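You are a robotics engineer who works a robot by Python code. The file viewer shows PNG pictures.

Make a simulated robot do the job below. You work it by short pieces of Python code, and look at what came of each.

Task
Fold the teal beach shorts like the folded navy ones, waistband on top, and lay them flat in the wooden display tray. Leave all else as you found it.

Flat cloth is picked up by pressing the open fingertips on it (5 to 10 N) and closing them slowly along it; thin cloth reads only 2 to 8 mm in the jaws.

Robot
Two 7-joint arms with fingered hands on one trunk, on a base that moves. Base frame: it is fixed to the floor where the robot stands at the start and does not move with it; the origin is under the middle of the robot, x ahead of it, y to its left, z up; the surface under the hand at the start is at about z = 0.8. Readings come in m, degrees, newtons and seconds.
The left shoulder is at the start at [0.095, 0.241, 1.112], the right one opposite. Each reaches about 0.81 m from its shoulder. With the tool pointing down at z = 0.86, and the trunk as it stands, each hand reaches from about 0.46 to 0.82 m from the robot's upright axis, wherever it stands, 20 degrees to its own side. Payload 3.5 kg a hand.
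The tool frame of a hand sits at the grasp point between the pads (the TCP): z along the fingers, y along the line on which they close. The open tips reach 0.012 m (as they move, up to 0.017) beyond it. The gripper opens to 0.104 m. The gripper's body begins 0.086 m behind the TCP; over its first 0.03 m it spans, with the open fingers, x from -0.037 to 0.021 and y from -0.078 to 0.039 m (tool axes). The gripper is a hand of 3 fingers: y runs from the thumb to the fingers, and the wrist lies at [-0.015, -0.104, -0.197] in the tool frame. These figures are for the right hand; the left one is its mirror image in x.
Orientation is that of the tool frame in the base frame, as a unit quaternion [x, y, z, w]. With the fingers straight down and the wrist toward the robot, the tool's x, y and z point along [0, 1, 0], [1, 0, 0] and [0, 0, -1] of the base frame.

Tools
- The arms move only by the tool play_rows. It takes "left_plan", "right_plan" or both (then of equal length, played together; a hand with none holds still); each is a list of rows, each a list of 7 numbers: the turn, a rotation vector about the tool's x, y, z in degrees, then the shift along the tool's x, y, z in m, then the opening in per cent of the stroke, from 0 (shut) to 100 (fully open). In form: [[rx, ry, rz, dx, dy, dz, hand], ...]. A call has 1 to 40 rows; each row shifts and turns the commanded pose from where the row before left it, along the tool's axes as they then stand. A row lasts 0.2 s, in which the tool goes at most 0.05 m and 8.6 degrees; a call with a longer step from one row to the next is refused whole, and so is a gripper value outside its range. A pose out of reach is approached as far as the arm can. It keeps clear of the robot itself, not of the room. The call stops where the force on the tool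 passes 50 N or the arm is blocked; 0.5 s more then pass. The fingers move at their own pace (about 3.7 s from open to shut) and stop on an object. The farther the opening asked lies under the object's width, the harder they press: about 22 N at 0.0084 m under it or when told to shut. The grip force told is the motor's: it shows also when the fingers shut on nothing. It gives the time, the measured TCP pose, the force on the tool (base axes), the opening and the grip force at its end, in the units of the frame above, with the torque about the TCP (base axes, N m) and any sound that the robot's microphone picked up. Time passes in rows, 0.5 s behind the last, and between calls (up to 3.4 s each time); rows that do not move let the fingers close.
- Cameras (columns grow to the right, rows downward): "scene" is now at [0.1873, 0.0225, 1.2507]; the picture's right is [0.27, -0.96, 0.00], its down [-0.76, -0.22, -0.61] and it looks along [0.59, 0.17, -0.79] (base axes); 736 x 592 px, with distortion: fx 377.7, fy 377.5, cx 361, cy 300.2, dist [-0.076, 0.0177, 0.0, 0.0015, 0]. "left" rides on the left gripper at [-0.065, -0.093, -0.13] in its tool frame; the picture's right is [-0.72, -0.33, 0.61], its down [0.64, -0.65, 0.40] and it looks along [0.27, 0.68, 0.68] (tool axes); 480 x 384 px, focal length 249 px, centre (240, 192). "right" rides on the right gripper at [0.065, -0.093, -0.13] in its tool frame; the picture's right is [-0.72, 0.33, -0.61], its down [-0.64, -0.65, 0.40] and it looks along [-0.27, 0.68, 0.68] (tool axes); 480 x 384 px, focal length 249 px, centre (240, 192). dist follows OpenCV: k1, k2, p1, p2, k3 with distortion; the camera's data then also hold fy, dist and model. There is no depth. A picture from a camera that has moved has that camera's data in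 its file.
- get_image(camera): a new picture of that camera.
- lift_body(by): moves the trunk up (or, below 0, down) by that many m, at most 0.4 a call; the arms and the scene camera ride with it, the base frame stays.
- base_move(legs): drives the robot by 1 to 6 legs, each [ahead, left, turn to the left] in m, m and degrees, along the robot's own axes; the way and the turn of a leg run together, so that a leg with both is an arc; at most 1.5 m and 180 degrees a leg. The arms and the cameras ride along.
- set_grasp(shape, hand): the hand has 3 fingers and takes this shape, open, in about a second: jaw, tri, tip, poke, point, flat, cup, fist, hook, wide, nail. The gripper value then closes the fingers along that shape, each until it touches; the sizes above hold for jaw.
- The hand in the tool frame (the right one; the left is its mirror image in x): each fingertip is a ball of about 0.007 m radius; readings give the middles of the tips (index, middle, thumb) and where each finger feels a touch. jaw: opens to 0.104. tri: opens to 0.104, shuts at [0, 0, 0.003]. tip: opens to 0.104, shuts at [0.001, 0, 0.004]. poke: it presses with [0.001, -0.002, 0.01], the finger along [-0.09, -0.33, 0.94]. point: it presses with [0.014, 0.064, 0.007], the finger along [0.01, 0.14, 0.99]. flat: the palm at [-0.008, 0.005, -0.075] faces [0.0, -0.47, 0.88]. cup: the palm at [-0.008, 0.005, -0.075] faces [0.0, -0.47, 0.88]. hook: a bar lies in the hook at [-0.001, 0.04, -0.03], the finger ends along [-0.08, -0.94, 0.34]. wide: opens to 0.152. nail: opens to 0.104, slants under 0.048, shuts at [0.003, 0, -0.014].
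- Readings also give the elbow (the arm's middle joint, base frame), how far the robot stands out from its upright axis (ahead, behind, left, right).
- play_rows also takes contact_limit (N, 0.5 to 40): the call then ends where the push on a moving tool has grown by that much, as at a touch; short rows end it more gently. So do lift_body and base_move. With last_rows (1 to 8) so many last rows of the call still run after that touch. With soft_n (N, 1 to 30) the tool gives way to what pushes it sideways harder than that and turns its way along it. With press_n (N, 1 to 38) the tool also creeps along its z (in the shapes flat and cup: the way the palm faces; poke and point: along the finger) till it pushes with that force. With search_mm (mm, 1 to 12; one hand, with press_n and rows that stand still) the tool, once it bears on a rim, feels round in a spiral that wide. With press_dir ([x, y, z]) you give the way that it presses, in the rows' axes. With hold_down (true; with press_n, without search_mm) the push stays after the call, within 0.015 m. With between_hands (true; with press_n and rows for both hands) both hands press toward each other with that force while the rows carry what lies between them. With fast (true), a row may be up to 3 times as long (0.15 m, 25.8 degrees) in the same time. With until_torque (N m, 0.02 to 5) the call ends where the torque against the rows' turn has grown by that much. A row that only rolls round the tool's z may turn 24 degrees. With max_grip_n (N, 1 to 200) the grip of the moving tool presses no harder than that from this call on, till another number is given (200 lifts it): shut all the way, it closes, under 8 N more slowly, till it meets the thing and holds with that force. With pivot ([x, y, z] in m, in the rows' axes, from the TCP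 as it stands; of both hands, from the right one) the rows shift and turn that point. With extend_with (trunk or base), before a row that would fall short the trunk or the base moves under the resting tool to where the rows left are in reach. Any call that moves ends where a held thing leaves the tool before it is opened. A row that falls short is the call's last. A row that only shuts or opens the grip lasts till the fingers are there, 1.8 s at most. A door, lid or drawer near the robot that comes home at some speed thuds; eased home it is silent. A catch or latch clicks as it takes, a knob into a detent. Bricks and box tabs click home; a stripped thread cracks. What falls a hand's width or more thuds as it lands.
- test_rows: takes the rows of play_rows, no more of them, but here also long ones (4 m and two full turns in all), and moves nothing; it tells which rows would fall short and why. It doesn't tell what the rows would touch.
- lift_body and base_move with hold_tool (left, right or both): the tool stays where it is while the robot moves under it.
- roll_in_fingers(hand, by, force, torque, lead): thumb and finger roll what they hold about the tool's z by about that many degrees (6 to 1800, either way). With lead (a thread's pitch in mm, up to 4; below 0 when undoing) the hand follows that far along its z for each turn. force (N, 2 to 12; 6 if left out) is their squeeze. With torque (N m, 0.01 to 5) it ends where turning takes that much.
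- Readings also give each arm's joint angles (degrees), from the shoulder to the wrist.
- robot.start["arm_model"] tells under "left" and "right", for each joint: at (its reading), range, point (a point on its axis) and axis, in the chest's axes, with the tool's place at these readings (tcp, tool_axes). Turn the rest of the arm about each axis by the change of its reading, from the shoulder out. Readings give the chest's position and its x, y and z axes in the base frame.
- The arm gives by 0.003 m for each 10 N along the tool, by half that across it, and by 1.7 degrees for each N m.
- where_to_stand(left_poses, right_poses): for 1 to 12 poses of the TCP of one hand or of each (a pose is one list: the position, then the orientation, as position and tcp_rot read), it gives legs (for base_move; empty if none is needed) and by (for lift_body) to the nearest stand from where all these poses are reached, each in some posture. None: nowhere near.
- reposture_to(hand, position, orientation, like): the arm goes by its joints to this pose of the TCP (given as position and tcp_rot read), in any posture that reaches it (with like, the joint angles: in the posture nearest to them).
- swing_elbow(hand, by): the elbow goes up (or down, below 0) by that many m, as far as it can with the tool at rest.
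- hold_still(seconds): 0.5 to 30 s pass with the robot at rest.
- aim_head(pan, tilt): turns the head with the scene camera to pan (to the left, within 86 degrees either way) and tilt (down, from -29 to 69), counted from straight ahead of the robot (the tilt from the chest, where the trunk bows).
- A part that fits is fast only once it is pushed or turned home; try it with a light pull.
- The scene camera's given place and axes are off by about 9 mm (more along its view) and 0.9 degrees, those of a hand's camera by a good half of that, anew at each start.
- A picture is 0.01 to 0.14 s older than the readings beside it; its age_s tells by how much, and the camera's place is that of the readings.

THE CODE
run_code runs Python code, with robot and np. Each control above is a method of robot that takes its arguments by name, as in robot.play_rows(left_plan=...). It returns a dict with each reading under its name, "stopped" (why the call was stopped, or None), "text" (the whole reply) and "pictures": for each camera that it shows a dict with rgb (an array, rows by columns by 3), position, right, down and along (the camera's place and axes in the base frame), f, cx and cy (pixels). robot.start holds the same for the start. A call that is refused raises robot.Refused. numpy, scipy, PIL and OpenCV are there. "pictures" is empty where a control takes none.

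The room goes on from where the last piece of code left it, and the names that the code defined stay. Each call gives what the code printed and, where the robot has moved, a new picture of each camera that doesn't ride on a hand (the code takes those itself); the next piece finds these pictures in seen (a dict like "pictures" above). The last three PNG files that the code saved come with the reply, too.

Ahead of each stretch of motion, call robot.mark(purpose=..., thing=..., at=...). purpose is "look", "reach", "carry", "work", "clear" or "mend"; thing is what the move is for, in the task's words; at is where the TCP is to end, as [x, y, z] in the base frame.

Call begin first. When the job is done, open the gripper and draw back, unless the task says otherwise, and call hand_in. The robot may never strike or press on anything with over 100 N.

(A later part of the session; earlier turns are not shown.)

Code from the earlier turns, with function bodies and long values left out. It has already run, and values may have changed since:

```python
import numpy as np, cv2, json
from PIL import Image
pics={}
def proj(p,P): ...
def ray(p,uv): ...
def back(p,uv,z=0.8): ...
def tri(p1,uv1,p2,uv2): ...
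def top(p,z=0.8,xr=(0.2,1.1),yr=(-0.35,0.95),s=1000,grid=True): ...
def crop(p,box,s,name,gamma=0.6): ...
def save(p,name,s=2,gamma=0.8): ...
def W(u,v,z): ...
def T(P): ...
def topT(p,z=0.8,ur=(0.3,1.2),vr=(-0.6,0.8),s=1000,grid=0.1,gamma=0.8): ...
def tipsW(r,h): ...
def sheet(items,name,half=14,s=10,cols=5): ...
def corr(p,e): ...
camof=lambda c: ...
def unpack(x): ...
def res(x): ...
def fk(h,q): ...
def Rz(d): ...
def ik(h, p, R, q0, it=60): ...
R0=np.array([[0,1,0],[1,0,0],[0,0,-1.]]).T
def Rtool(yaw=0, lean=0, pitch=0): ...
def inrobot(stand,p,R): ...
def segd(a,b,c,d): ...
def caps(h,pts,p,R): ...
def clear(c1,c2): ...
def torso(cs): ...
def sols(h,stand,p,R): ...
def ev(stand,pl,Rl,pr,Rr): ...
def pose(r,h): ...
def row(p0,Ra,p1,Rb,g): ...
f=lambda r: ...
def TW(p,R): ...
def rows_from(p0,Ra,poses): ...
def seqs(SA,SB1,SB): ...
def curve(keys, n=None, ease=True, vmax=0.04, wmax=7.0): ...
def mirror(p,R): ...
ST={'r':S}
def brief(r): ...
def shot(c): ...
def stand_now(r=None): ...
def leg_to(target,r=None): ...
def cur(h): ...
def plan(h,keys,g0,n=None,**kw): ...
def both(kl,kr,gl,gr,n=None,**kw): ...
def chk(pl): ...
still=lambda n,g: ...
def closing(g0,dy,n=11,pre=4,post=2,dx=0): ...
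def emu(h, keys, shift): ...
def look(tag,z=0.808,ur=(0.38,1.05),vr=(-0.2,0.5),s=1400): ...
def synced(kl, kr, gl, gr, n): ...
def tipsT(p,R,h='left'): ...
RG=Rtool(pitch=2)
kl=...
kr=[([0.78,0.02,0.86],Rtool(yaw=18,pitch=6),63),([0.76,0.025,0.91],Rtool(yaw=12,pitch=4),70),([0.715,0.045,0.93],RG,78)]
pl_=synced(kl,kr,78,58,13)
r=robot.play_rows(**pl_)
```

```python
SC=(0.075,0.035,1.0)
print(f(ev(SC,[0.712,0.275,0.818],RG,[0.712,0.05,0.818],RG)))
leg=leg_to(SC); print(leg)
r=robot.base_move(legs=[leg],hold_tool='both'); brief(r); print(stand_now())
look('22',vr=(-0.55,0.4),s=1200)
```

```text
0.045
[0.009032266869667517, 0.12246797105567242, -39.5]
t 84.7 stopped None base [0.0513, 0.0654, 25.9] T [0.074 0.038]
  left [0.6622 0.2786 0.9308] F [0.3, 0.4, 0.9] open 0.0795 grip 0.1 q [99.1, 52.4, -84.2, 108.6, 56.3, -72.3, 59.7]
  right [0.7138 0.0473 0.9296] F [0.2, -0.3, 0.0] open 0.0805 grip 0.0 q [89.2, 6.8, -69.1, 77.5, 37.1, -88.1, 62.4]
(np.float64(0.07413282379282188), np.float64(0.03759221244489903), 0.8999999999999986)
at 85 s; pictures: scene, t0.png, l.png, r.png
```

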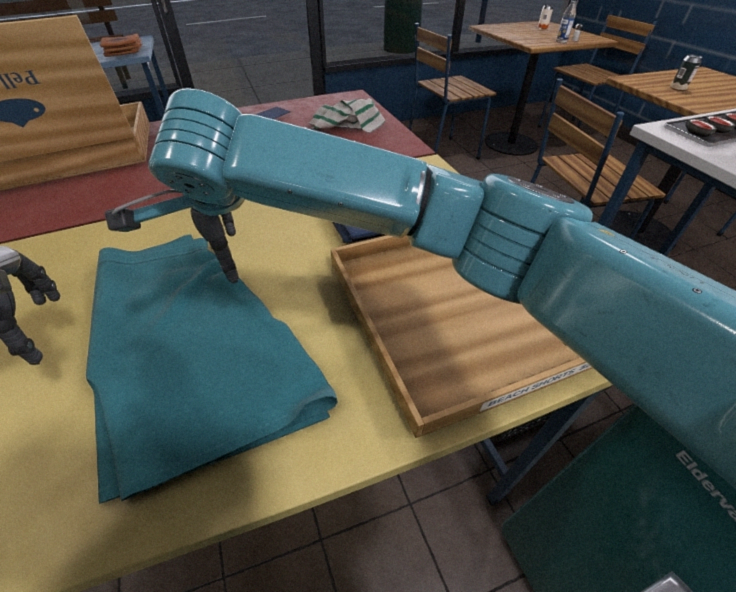

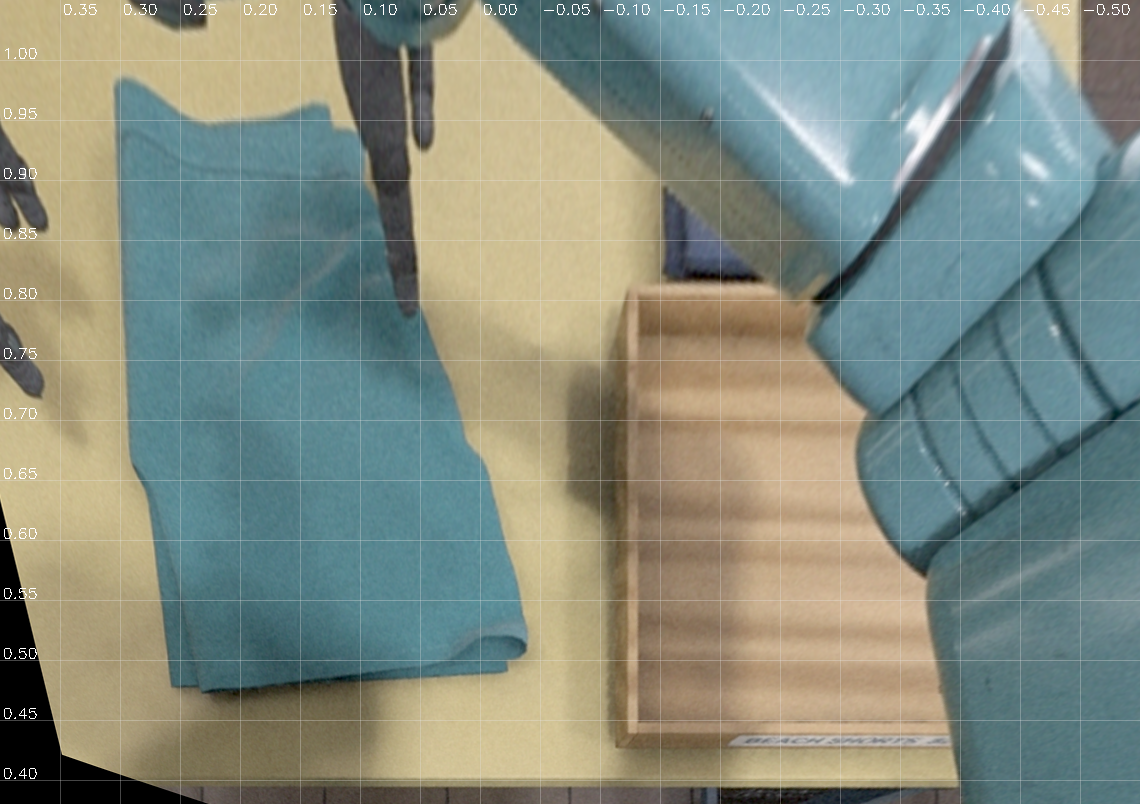

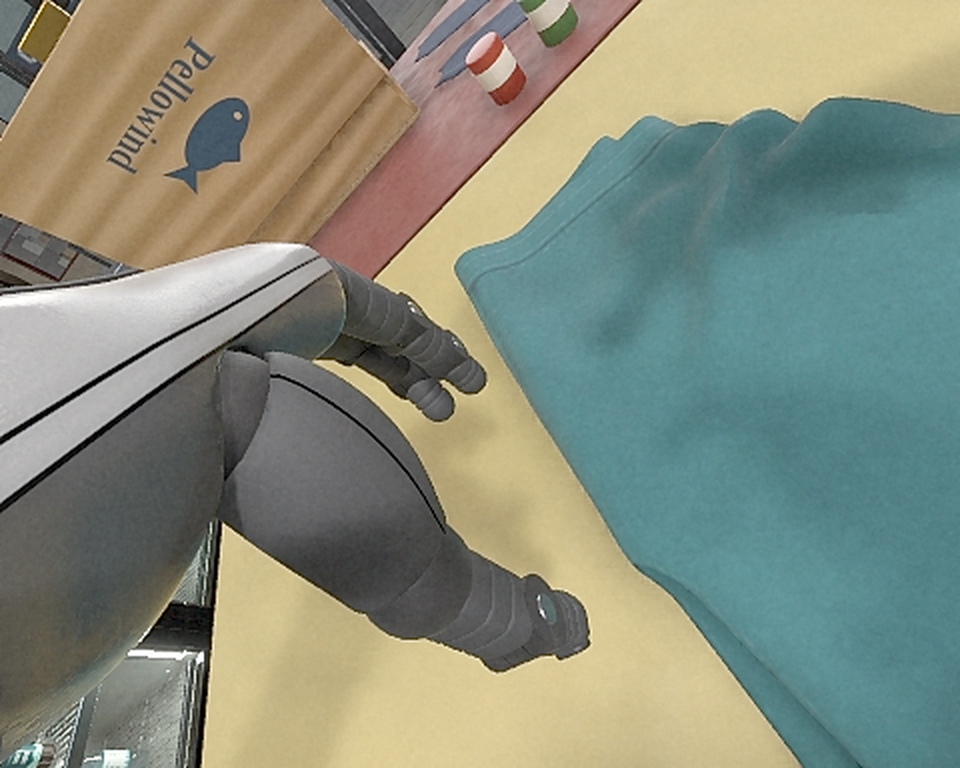

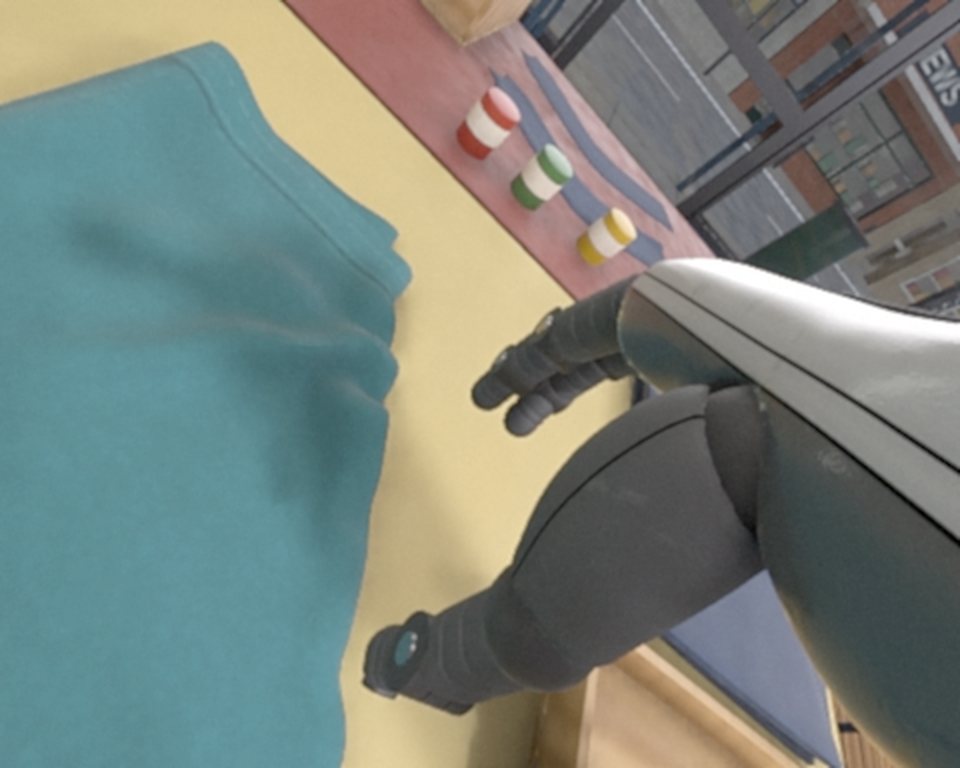

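```python
kl=[([0.703,0.269,0.87],Rtool(yaw=2.5,pitch=1.5),72),([0.709,0.268,0.824],Rtool(yaw=2.5,pitch=1.5),70)]
kr=[([0.717,0.054,0.87],Rtool(yaw=5,pitch=1.5),72),([0.718,0.055,0.824],Rtool(yaw=5,pitch=1.5),70)]
pl_=synced(kl,kr,78,78,8)
for k in pl_:
    for x in pl_[k]: x[6]=70
assert chk(pl_)
robot.mark(purpose='reach',thing='teal beach shorts',at=list(TW([0.709,0.268,0.815],R0)[0].round(3)))
r=robot.play_rows(**pl_); brief(r)
r=robot.play_rows(left_plan=still(6,70),right_plan=still(6,70),press_n=10); brief(r)
print(T(tipsW(r,'left')).round(4),T(tipsW(r,'right')).round(4))
print([l for l in r['text'].split('\n') if 'touch' in l or 'feel' in l])
look('23',vr=(-0.2,0.4))
```

```text
every row is in reach
t 86.6 stopped None base [0.0513, 0.0654, 25.9] T [0.074 0.038]
  left [0.7091 0.268  0.8245] F [-0.3, 0.0, 0.6] open 0.0732 grip 0.2 q [88.8, 43.0, -88.8, 92.4, 45.8, -61.0, 62.9]
  right [0.718  0.0555 0.8236] F [0.2, -0.4, 0.3] open 0.0732 grip 0.0 q [79.2, 6.1, -73.0, 71.5, 31.2, -74.4, 59.4]
t 88.0 stopped None base [0.0513, 0.0654, 25.9] T [0.074 0.038]
  left [0.7095 0.2668 0.8159] F [0.1, -0.9, 8.4] open 0.073 grip 0.0 q [87.6, 42.5, -88.8, 91.5, 44.6, -59.9, 63.2]
  right [0.7185 0.0556 0.815 ] F [0.3, -0.3, 9.6] open 0.0725 grip 0.0 q [78.5, 5.7, -73.1, 69.9, 30.9, -73.1, 59.0]
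[[0.7528 0.2634 0.8128]
 [0.7526 0.2793 0.8133]
 [0.6645 0.2645 0.8119]] [[0.7623 0.0658 0.8116]
 [0.762  0.0486 0.8117]
 [0.6735 0.052  0.8108]]
[]
at 88 s; pictures: scene, t0.png, l.png, r.png
```

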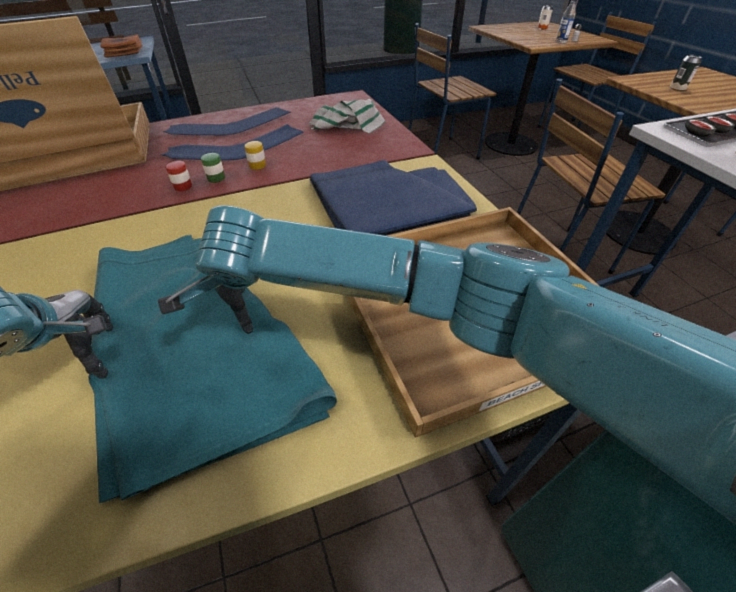

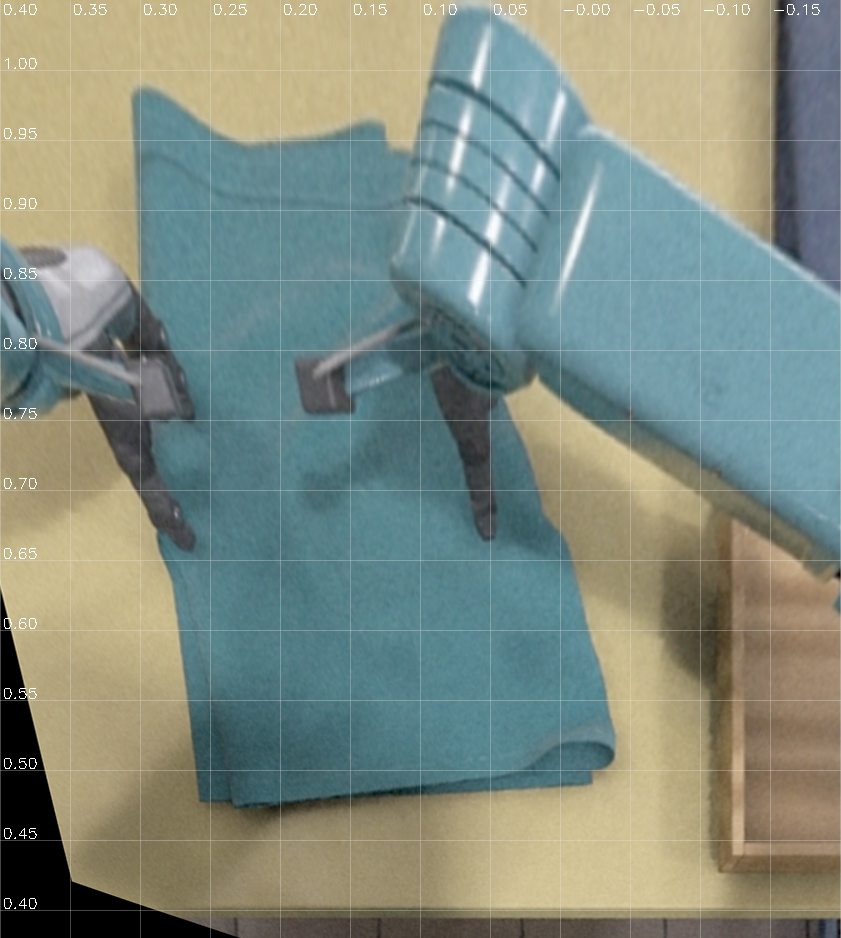

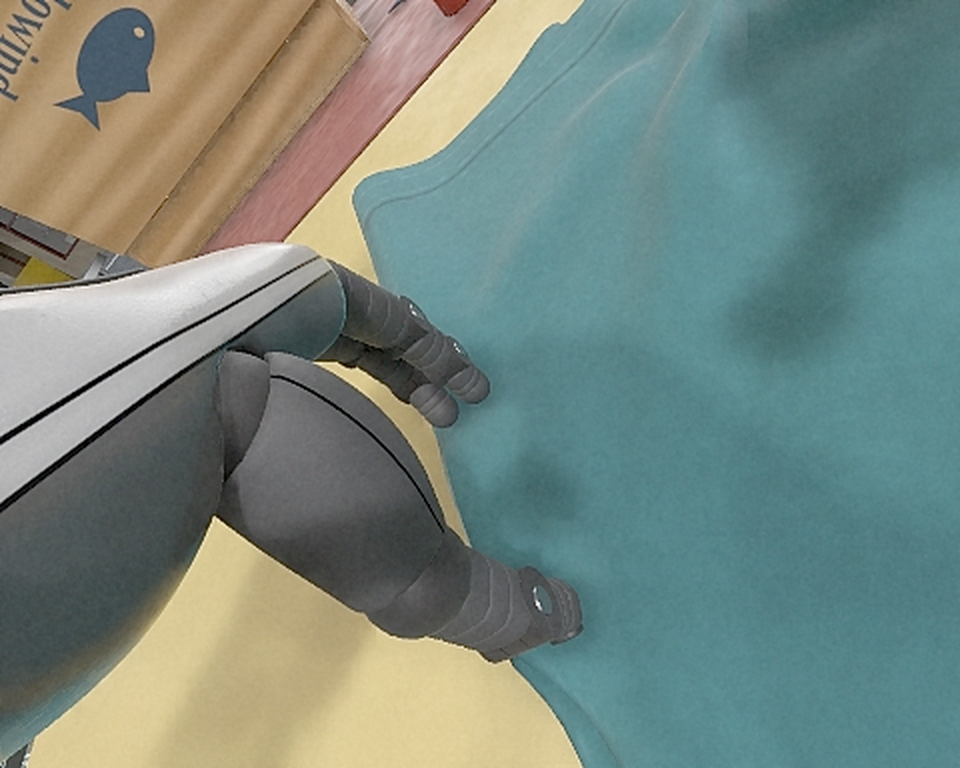

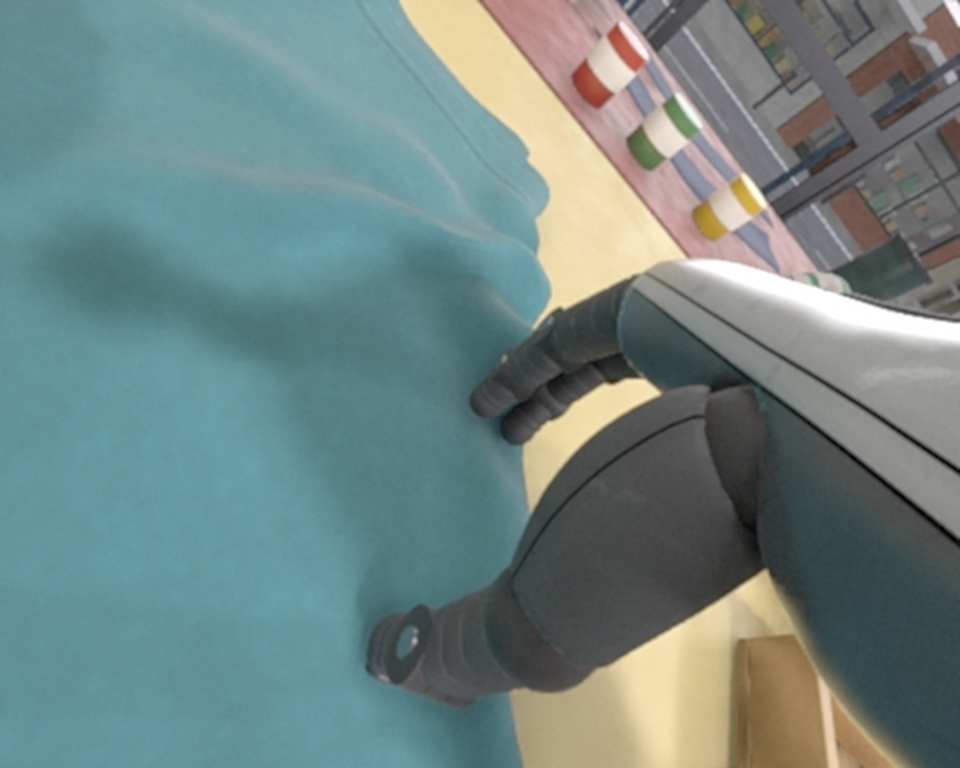

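```python
rows=[[0,0,0,0,0,0.0001,float(g)] for g in np.linspace(70,34,10)[1:]]
r=robot.play_rows(left_plan=rows,right_plan=rows,press_n=10); brief(r)
print(T(tipsW(r,'left')).round(4),T(tipsW(r,'right')).round(4))
look('24',vr=(-0.2,0.4))
```

```text
t 92.4 stopped None base [0.0513, 0.0654, 25.9] T [0.074 0.038]
  left [0.7103 0.2671 0.8146] F [1.5, 0.3, 8.5] open 0.0305 grip 2.2 q [87.4, 42.4, -88.7, 91.3, 44.3, -59.8, 63.3]
  right [0.7183 0.0559 0.8139] F [-0.2, 0.7, 8.1] open 0.0275 grip 2.7 q [78.2, 5.9, -73.2, 70.5, 30.2, -72.9, 59.4]
[[0.7303 0.2621 0.8107]
 [0.7345 0.2784 0.8129]
 [0.6924 0.2663 0.812 ]] [[0.7349 0.0639 0.8114]
 [0.742  0.0466 0.8121]
 [0.7048 0.0547 0.8119]]
at 92 s; pictures: scene, t0.png, l.png, r.png
```

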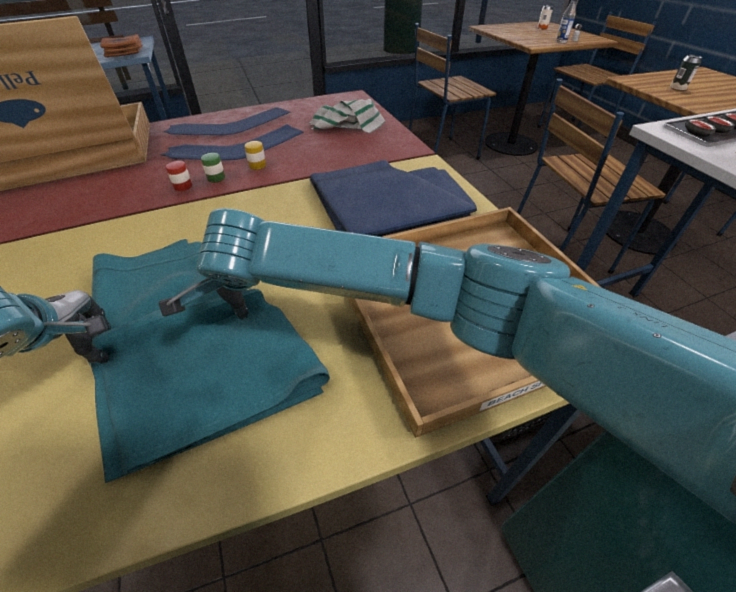

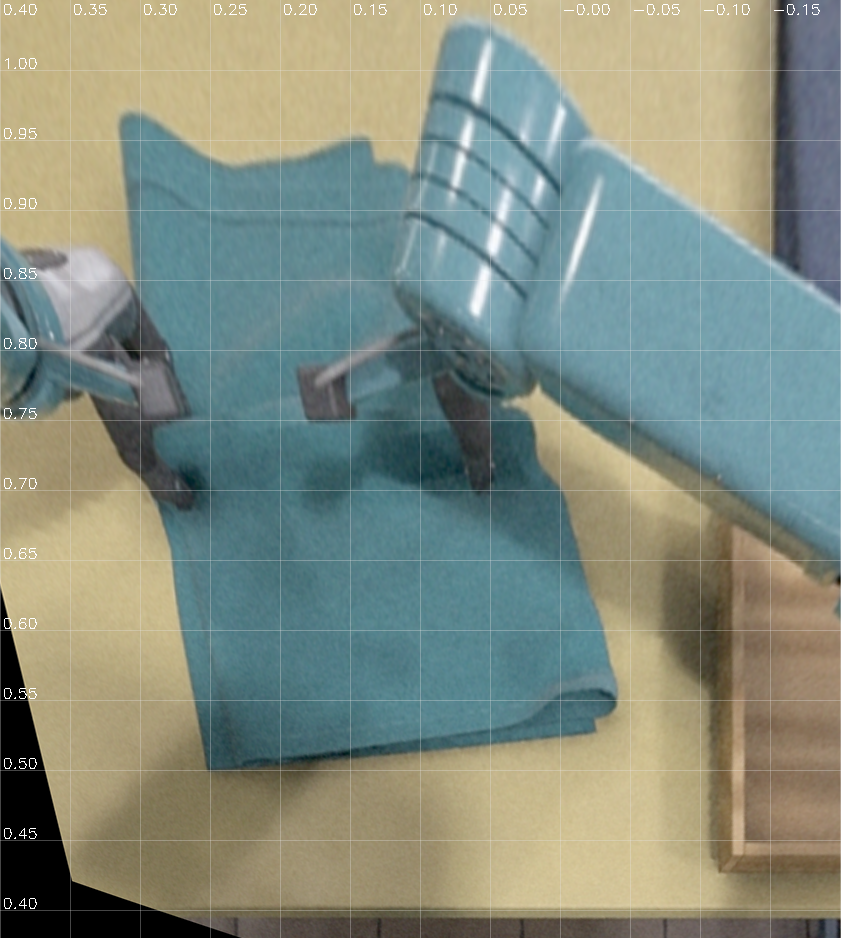

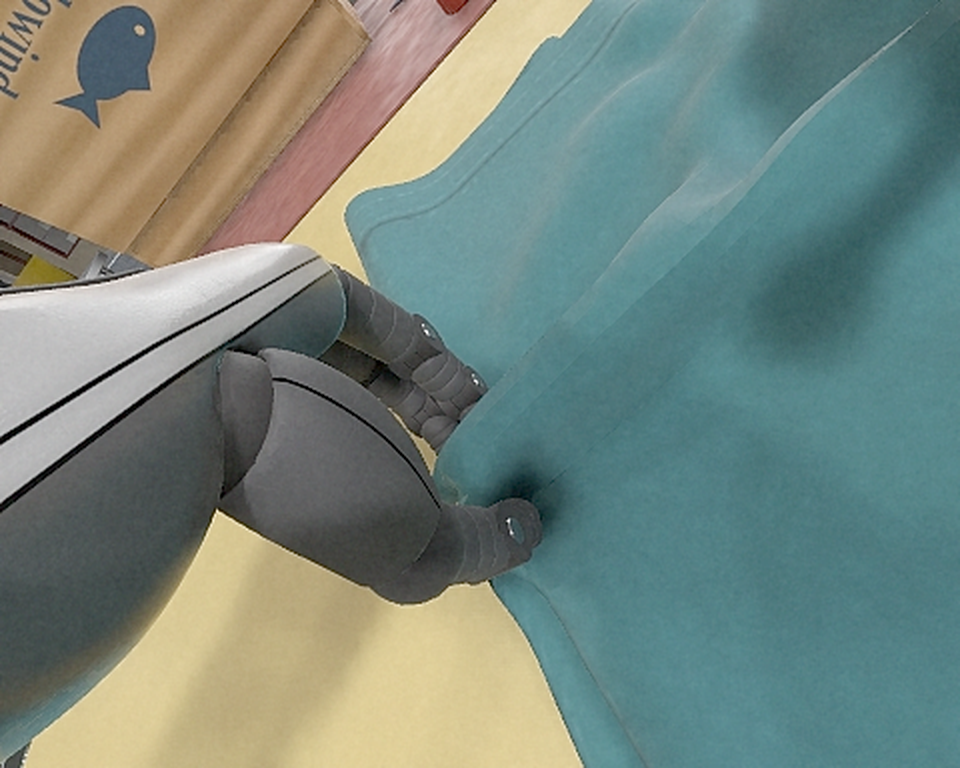

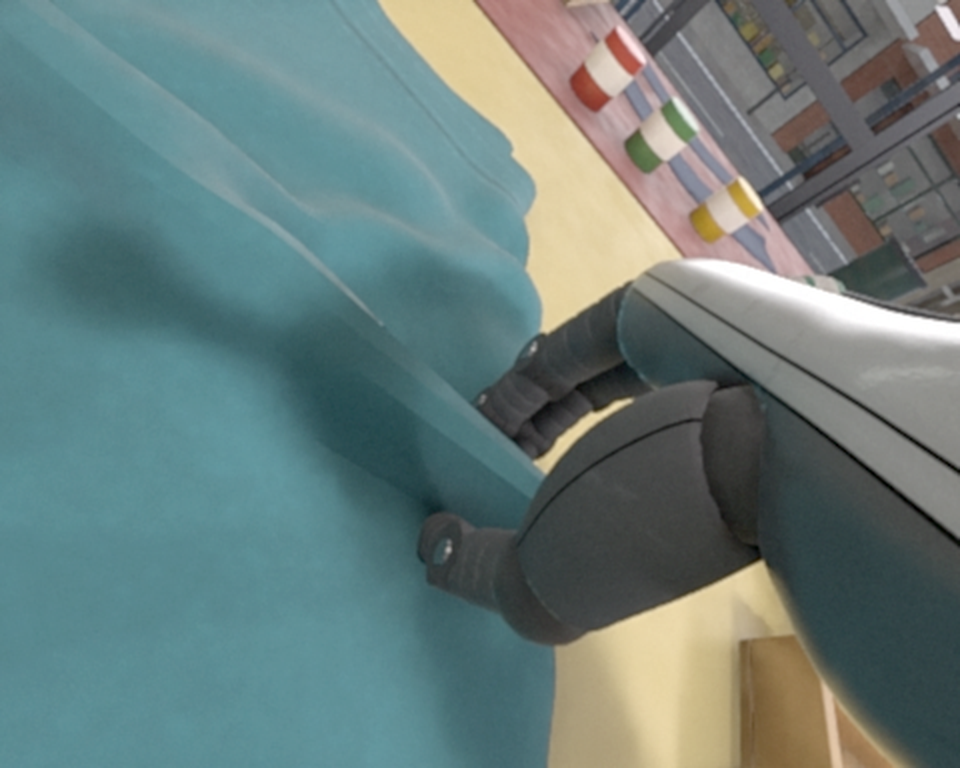

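```python
rows=[[0,0,0,0,0,0.0001,float(g)] for g in (28,24,20,16,12,0)]+still(2,0)
r=robot.play_rows(left_plan=rows,right_plan=rows,press_n=9); brief(r)
print(r['left_fingertips'],r['right_fingertips'])
if r['stopped'] is None:
    pL=T(r['left_position']); pR=T(r['right_position'])
    kl=[([pL[0],pL[1],0.85],Rtool(yaw=2.5,pitch=2),0),([pL[0]+0.002,pL[1],0.93],Rtool(yaw=2.5,pitch=8),0)]
    kr=[([pR[0],pR[1],0.85],Rtool(yaw=4,pitch=2),0),([pR[0]-0.002,pR[1]-0.002,0.93],Rtool(yaw=2.5,pitch=8),0)]
    pl_=synced(kl,kr,0,0,10)
    assert chk(pl_)
    robot.mark(purpose='work',thing='teal beach shorts',at=list(TW([0.712,0.267,1.09],R0)[0].round(3)))
    r=robot.play_rows(**pl_); brief(r)
    print(r['left_fingertips'],r['right_fingertips'])
look('25',vr=(-0.2,0.4))
```

```text
t 94.7 stopped None base [0.0514, 0.0654, 25.9] T [0.074 0.038]
  left [0.7113 0.2667 0.8145] F [2.4, -0.1, 9.1] open 0.0143 grip 21.9 q [87.2, 42.4, -88.6, 91.3, 43.9, -59.6, 63.5]
  right [0.7191 0.0563 0.8138] F [0.7, 1.0, 9.8] open 0.0143 grip 22.5 q [78.1, 5.9, -73.2, 70.5, 29.8, -72.6, 59.6]
[[-0.0057, 0.011, 0.004], [0.0109, 0.0154, 0.0033], [-0.0007, -0.0073, 0.0011]] [[0.0055, 0.012, 0.0027], [-0.0116, 0.0142, 0.0025], [0.0005, -0.0087, -0.0001]]
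every row is in reach
t 97.3 stopped None base [0.0513, 0.0654, 25.9] T [0.074 0.038]
  left [0.7136 0.2674 0.9233] F [1.0, -2.0, -0.6] open 0.0105 grip 21.5 q [96.8, 46.0, -84.2, 99.6, 48.8, -68.2, 61.9]
  right [0.7177 0.0538 0.924 ] F [-1.0, 2.1, -1.5] open 0.0085 grip 22.0 q [86.8, 7.3, -69.6, 80.7, 31.2, -85.7, 62.4]
[[-0.0056, 0.0114, 0.003], [0.0106, 0.0118, 0.0033], [-0.0007, -0.0073, 0.0011]] [[0.0052, 0.012, 0.0034], [-0.0106, 0.0113, 0.0025], [0.001, -0.0068, 0.0012]]
at 98 s; pictures: scene, t0.png, l.png, r.png
```

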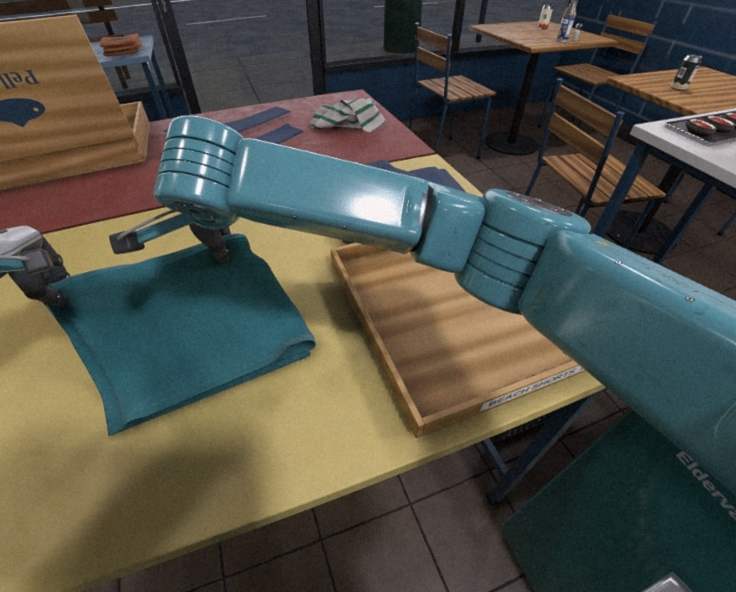

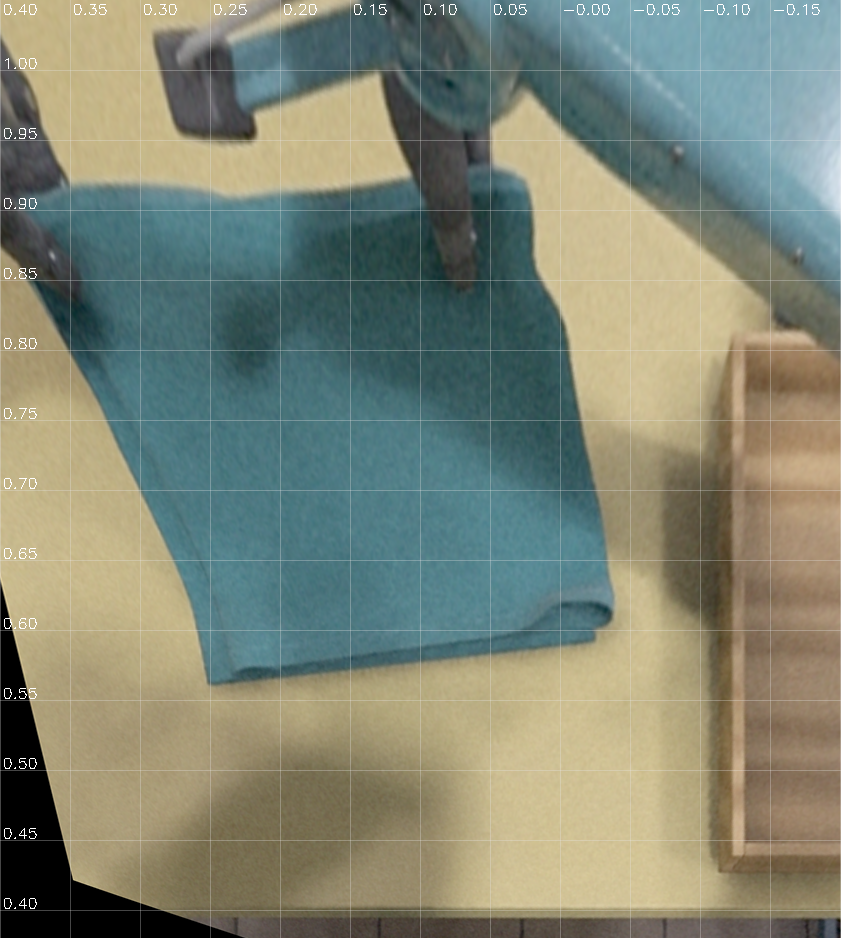

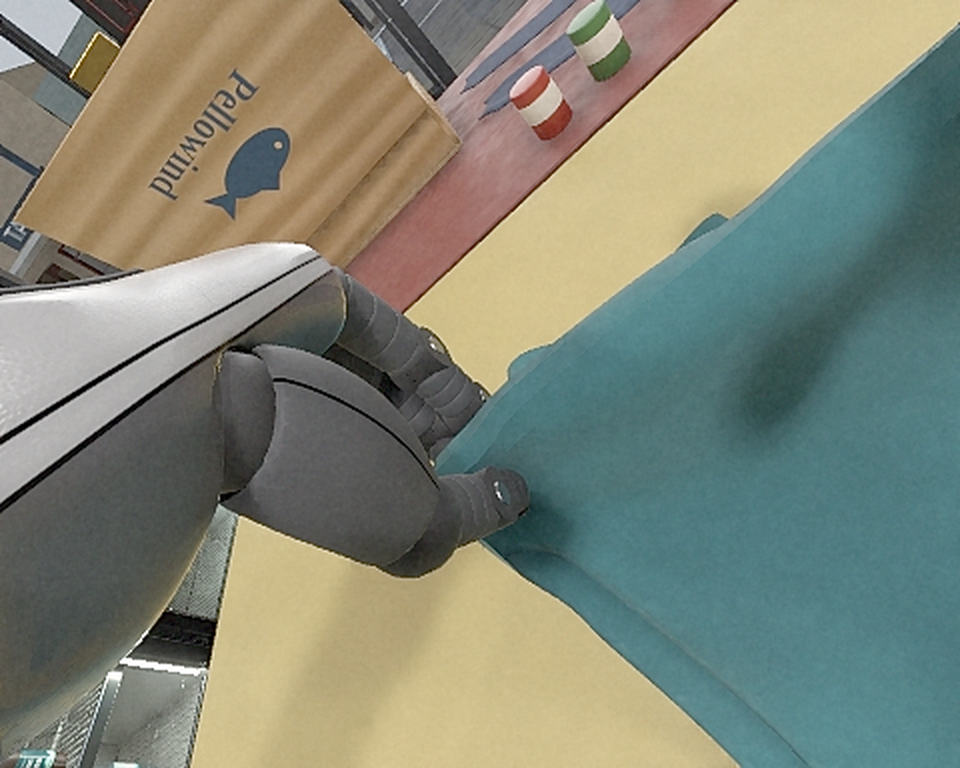

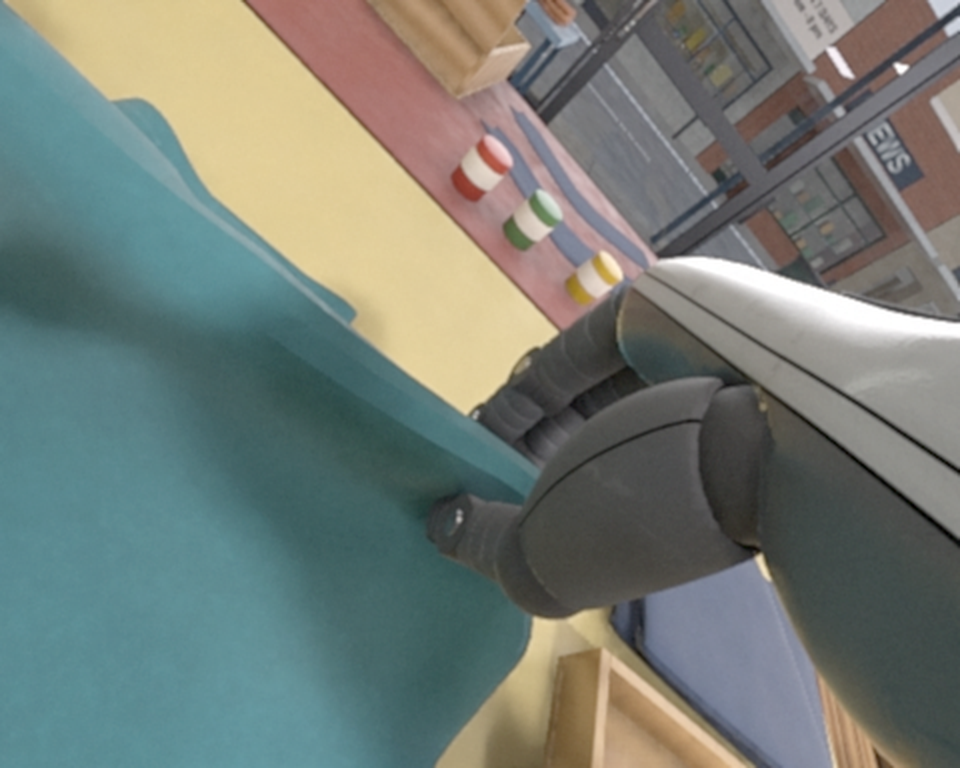

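```python
r=robot.lift_body(by=0.13); brief(r); print(r['chest position'],r['chest axes'],r['head pan, tilt'])
look('26',vr=(-0.55,0.4),s=1200)
```

```text
t 100.4 stopped None base [0.0514, 0.0654, 25.9] T [0.074 0.038]
  left [0.7135 0.2674 1.0519] F [0.8, -2.0, -1.4] open 0.0105 grip 22.0 q [68.9, 33.3, -50.3, 87.5, 36.0, -77.7, 41.1]
  right [0.7181 0.0541 1.0521] F [-0.8, 1.8, -1.7] open 0.0085 grip 22.4 q [68.8, -5.4, -44.1, 67.0, 9.8, -84.0, 41.0]
[0.0821, 0.0815, 1.2481] [[0.8962, 0.4331, -0.0965], [-0.4351, 0.9004, 0.0], [0.0869, 0.042, 0.9953]] [-22.0, 46.0]
at 101 s; pictures: scene, t0.png, l.png, r.png
```

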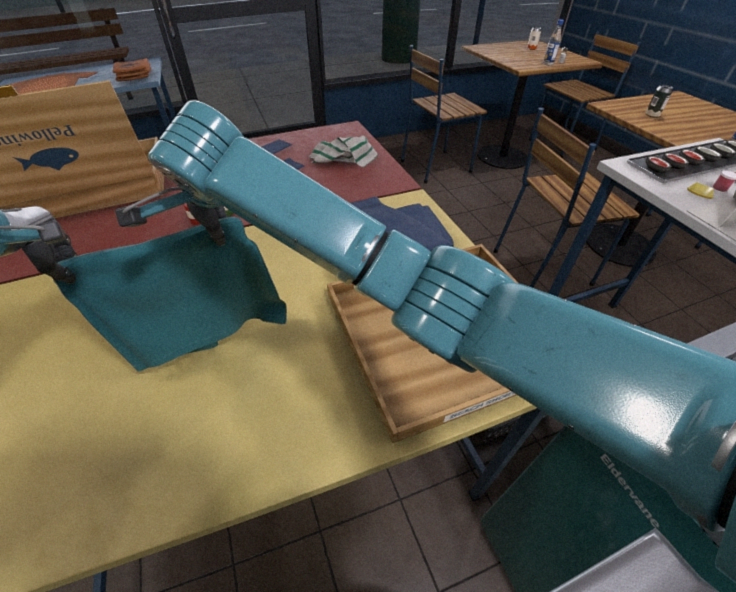

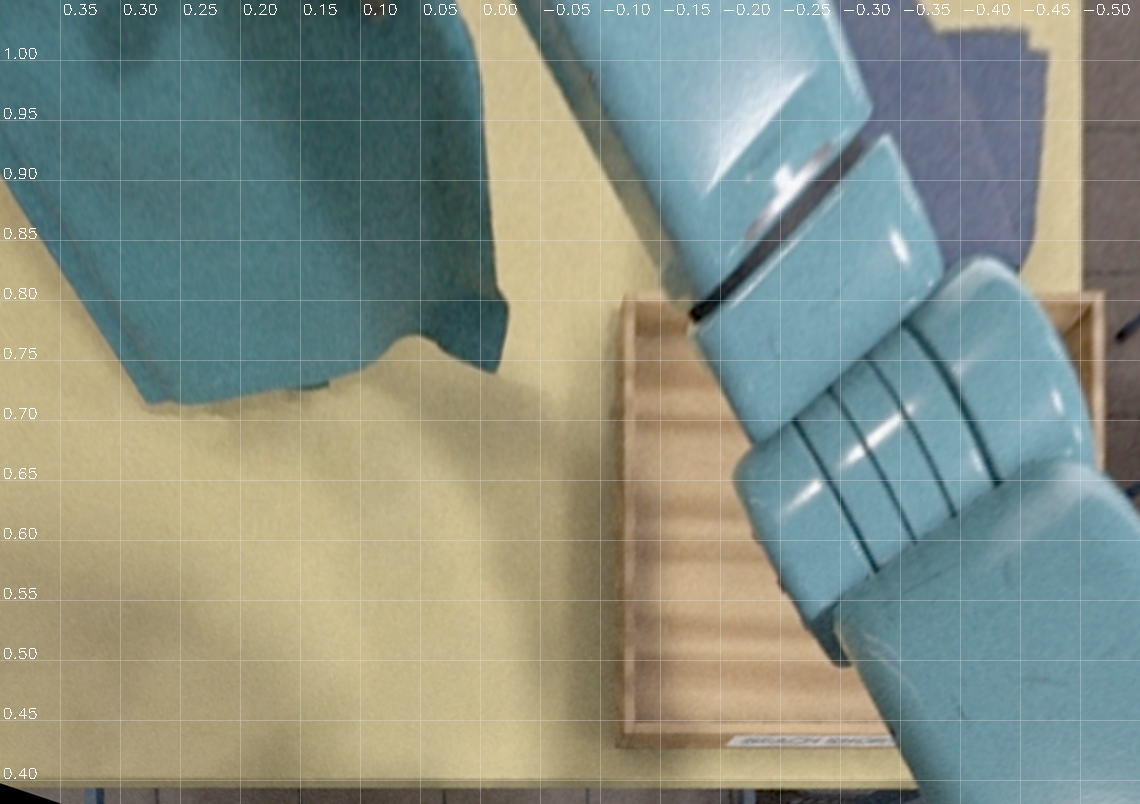

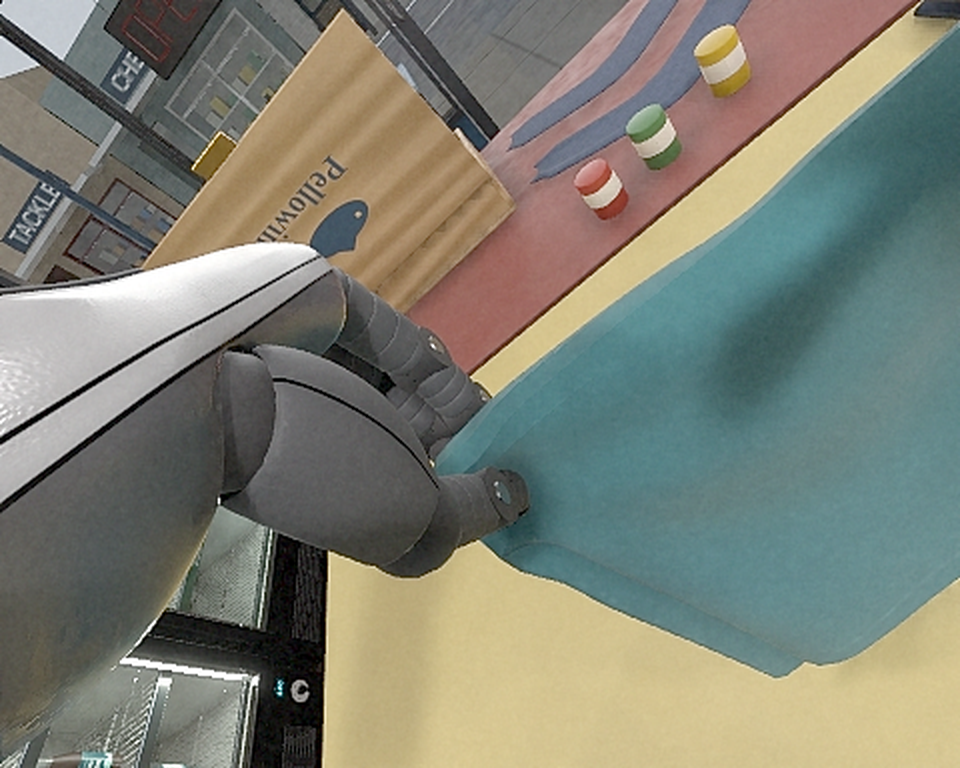

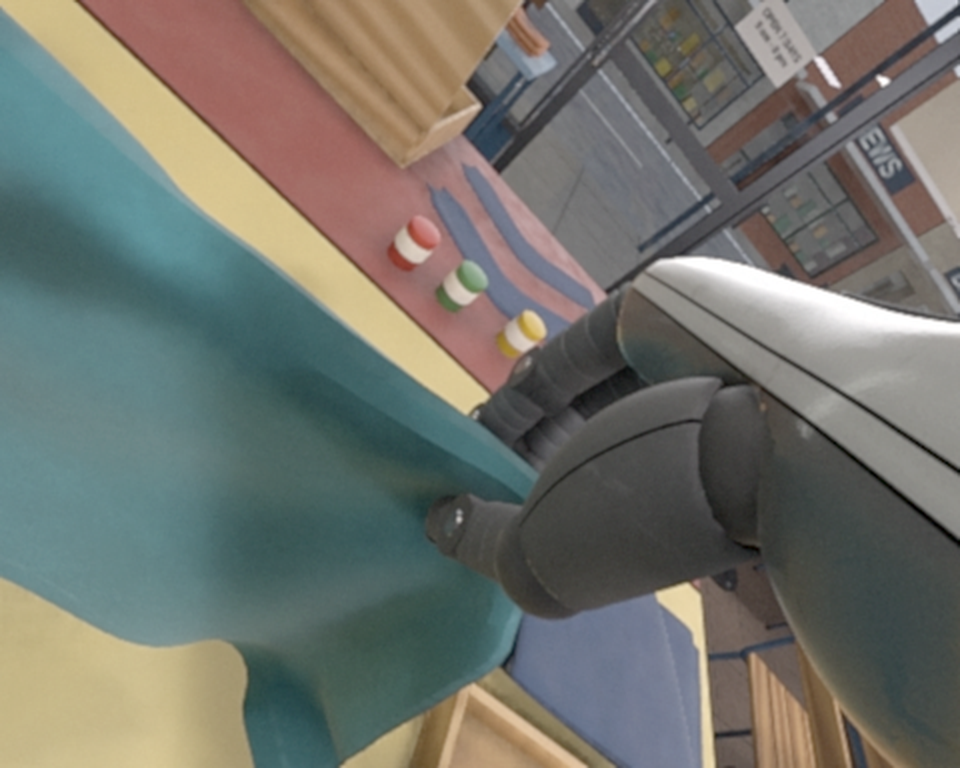

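```python
def t3(c1,u1,c2,u2):
    a,b=tri(pics[c1],u1,pics[c2],u2); return T(a).round(3),round(float(b),4)
crop(pics['scene26'],(40,200,310,390),5,'a.png',0.45)
crop(pics['right26'],(0,200,300,384),4,'b.png',0.6)
print('inner hem',t3('scene26',(139,372),'left26',(390,338)))
print('outer corner',t3('scene26',(285,324),'right26',(169,381)))
print('flute',t3('scene26',(250,318),'right26',(115,321)))
print('crest right',t3('scene26',(240,222),'right26',(258,318)))
```

```text
inner hem (array([0.673, 0.254, 0.852]), 0.002)
outer corner (array([ 0.676, -0.015,  0.878]), 0.0239)
flute (array([0.703, 0.052, 0.875]), 0.0037)
crest right (array([0.686, 0.026, 1.075]), 0.0255)
at 101 s; pictures: a.png, b.png
```

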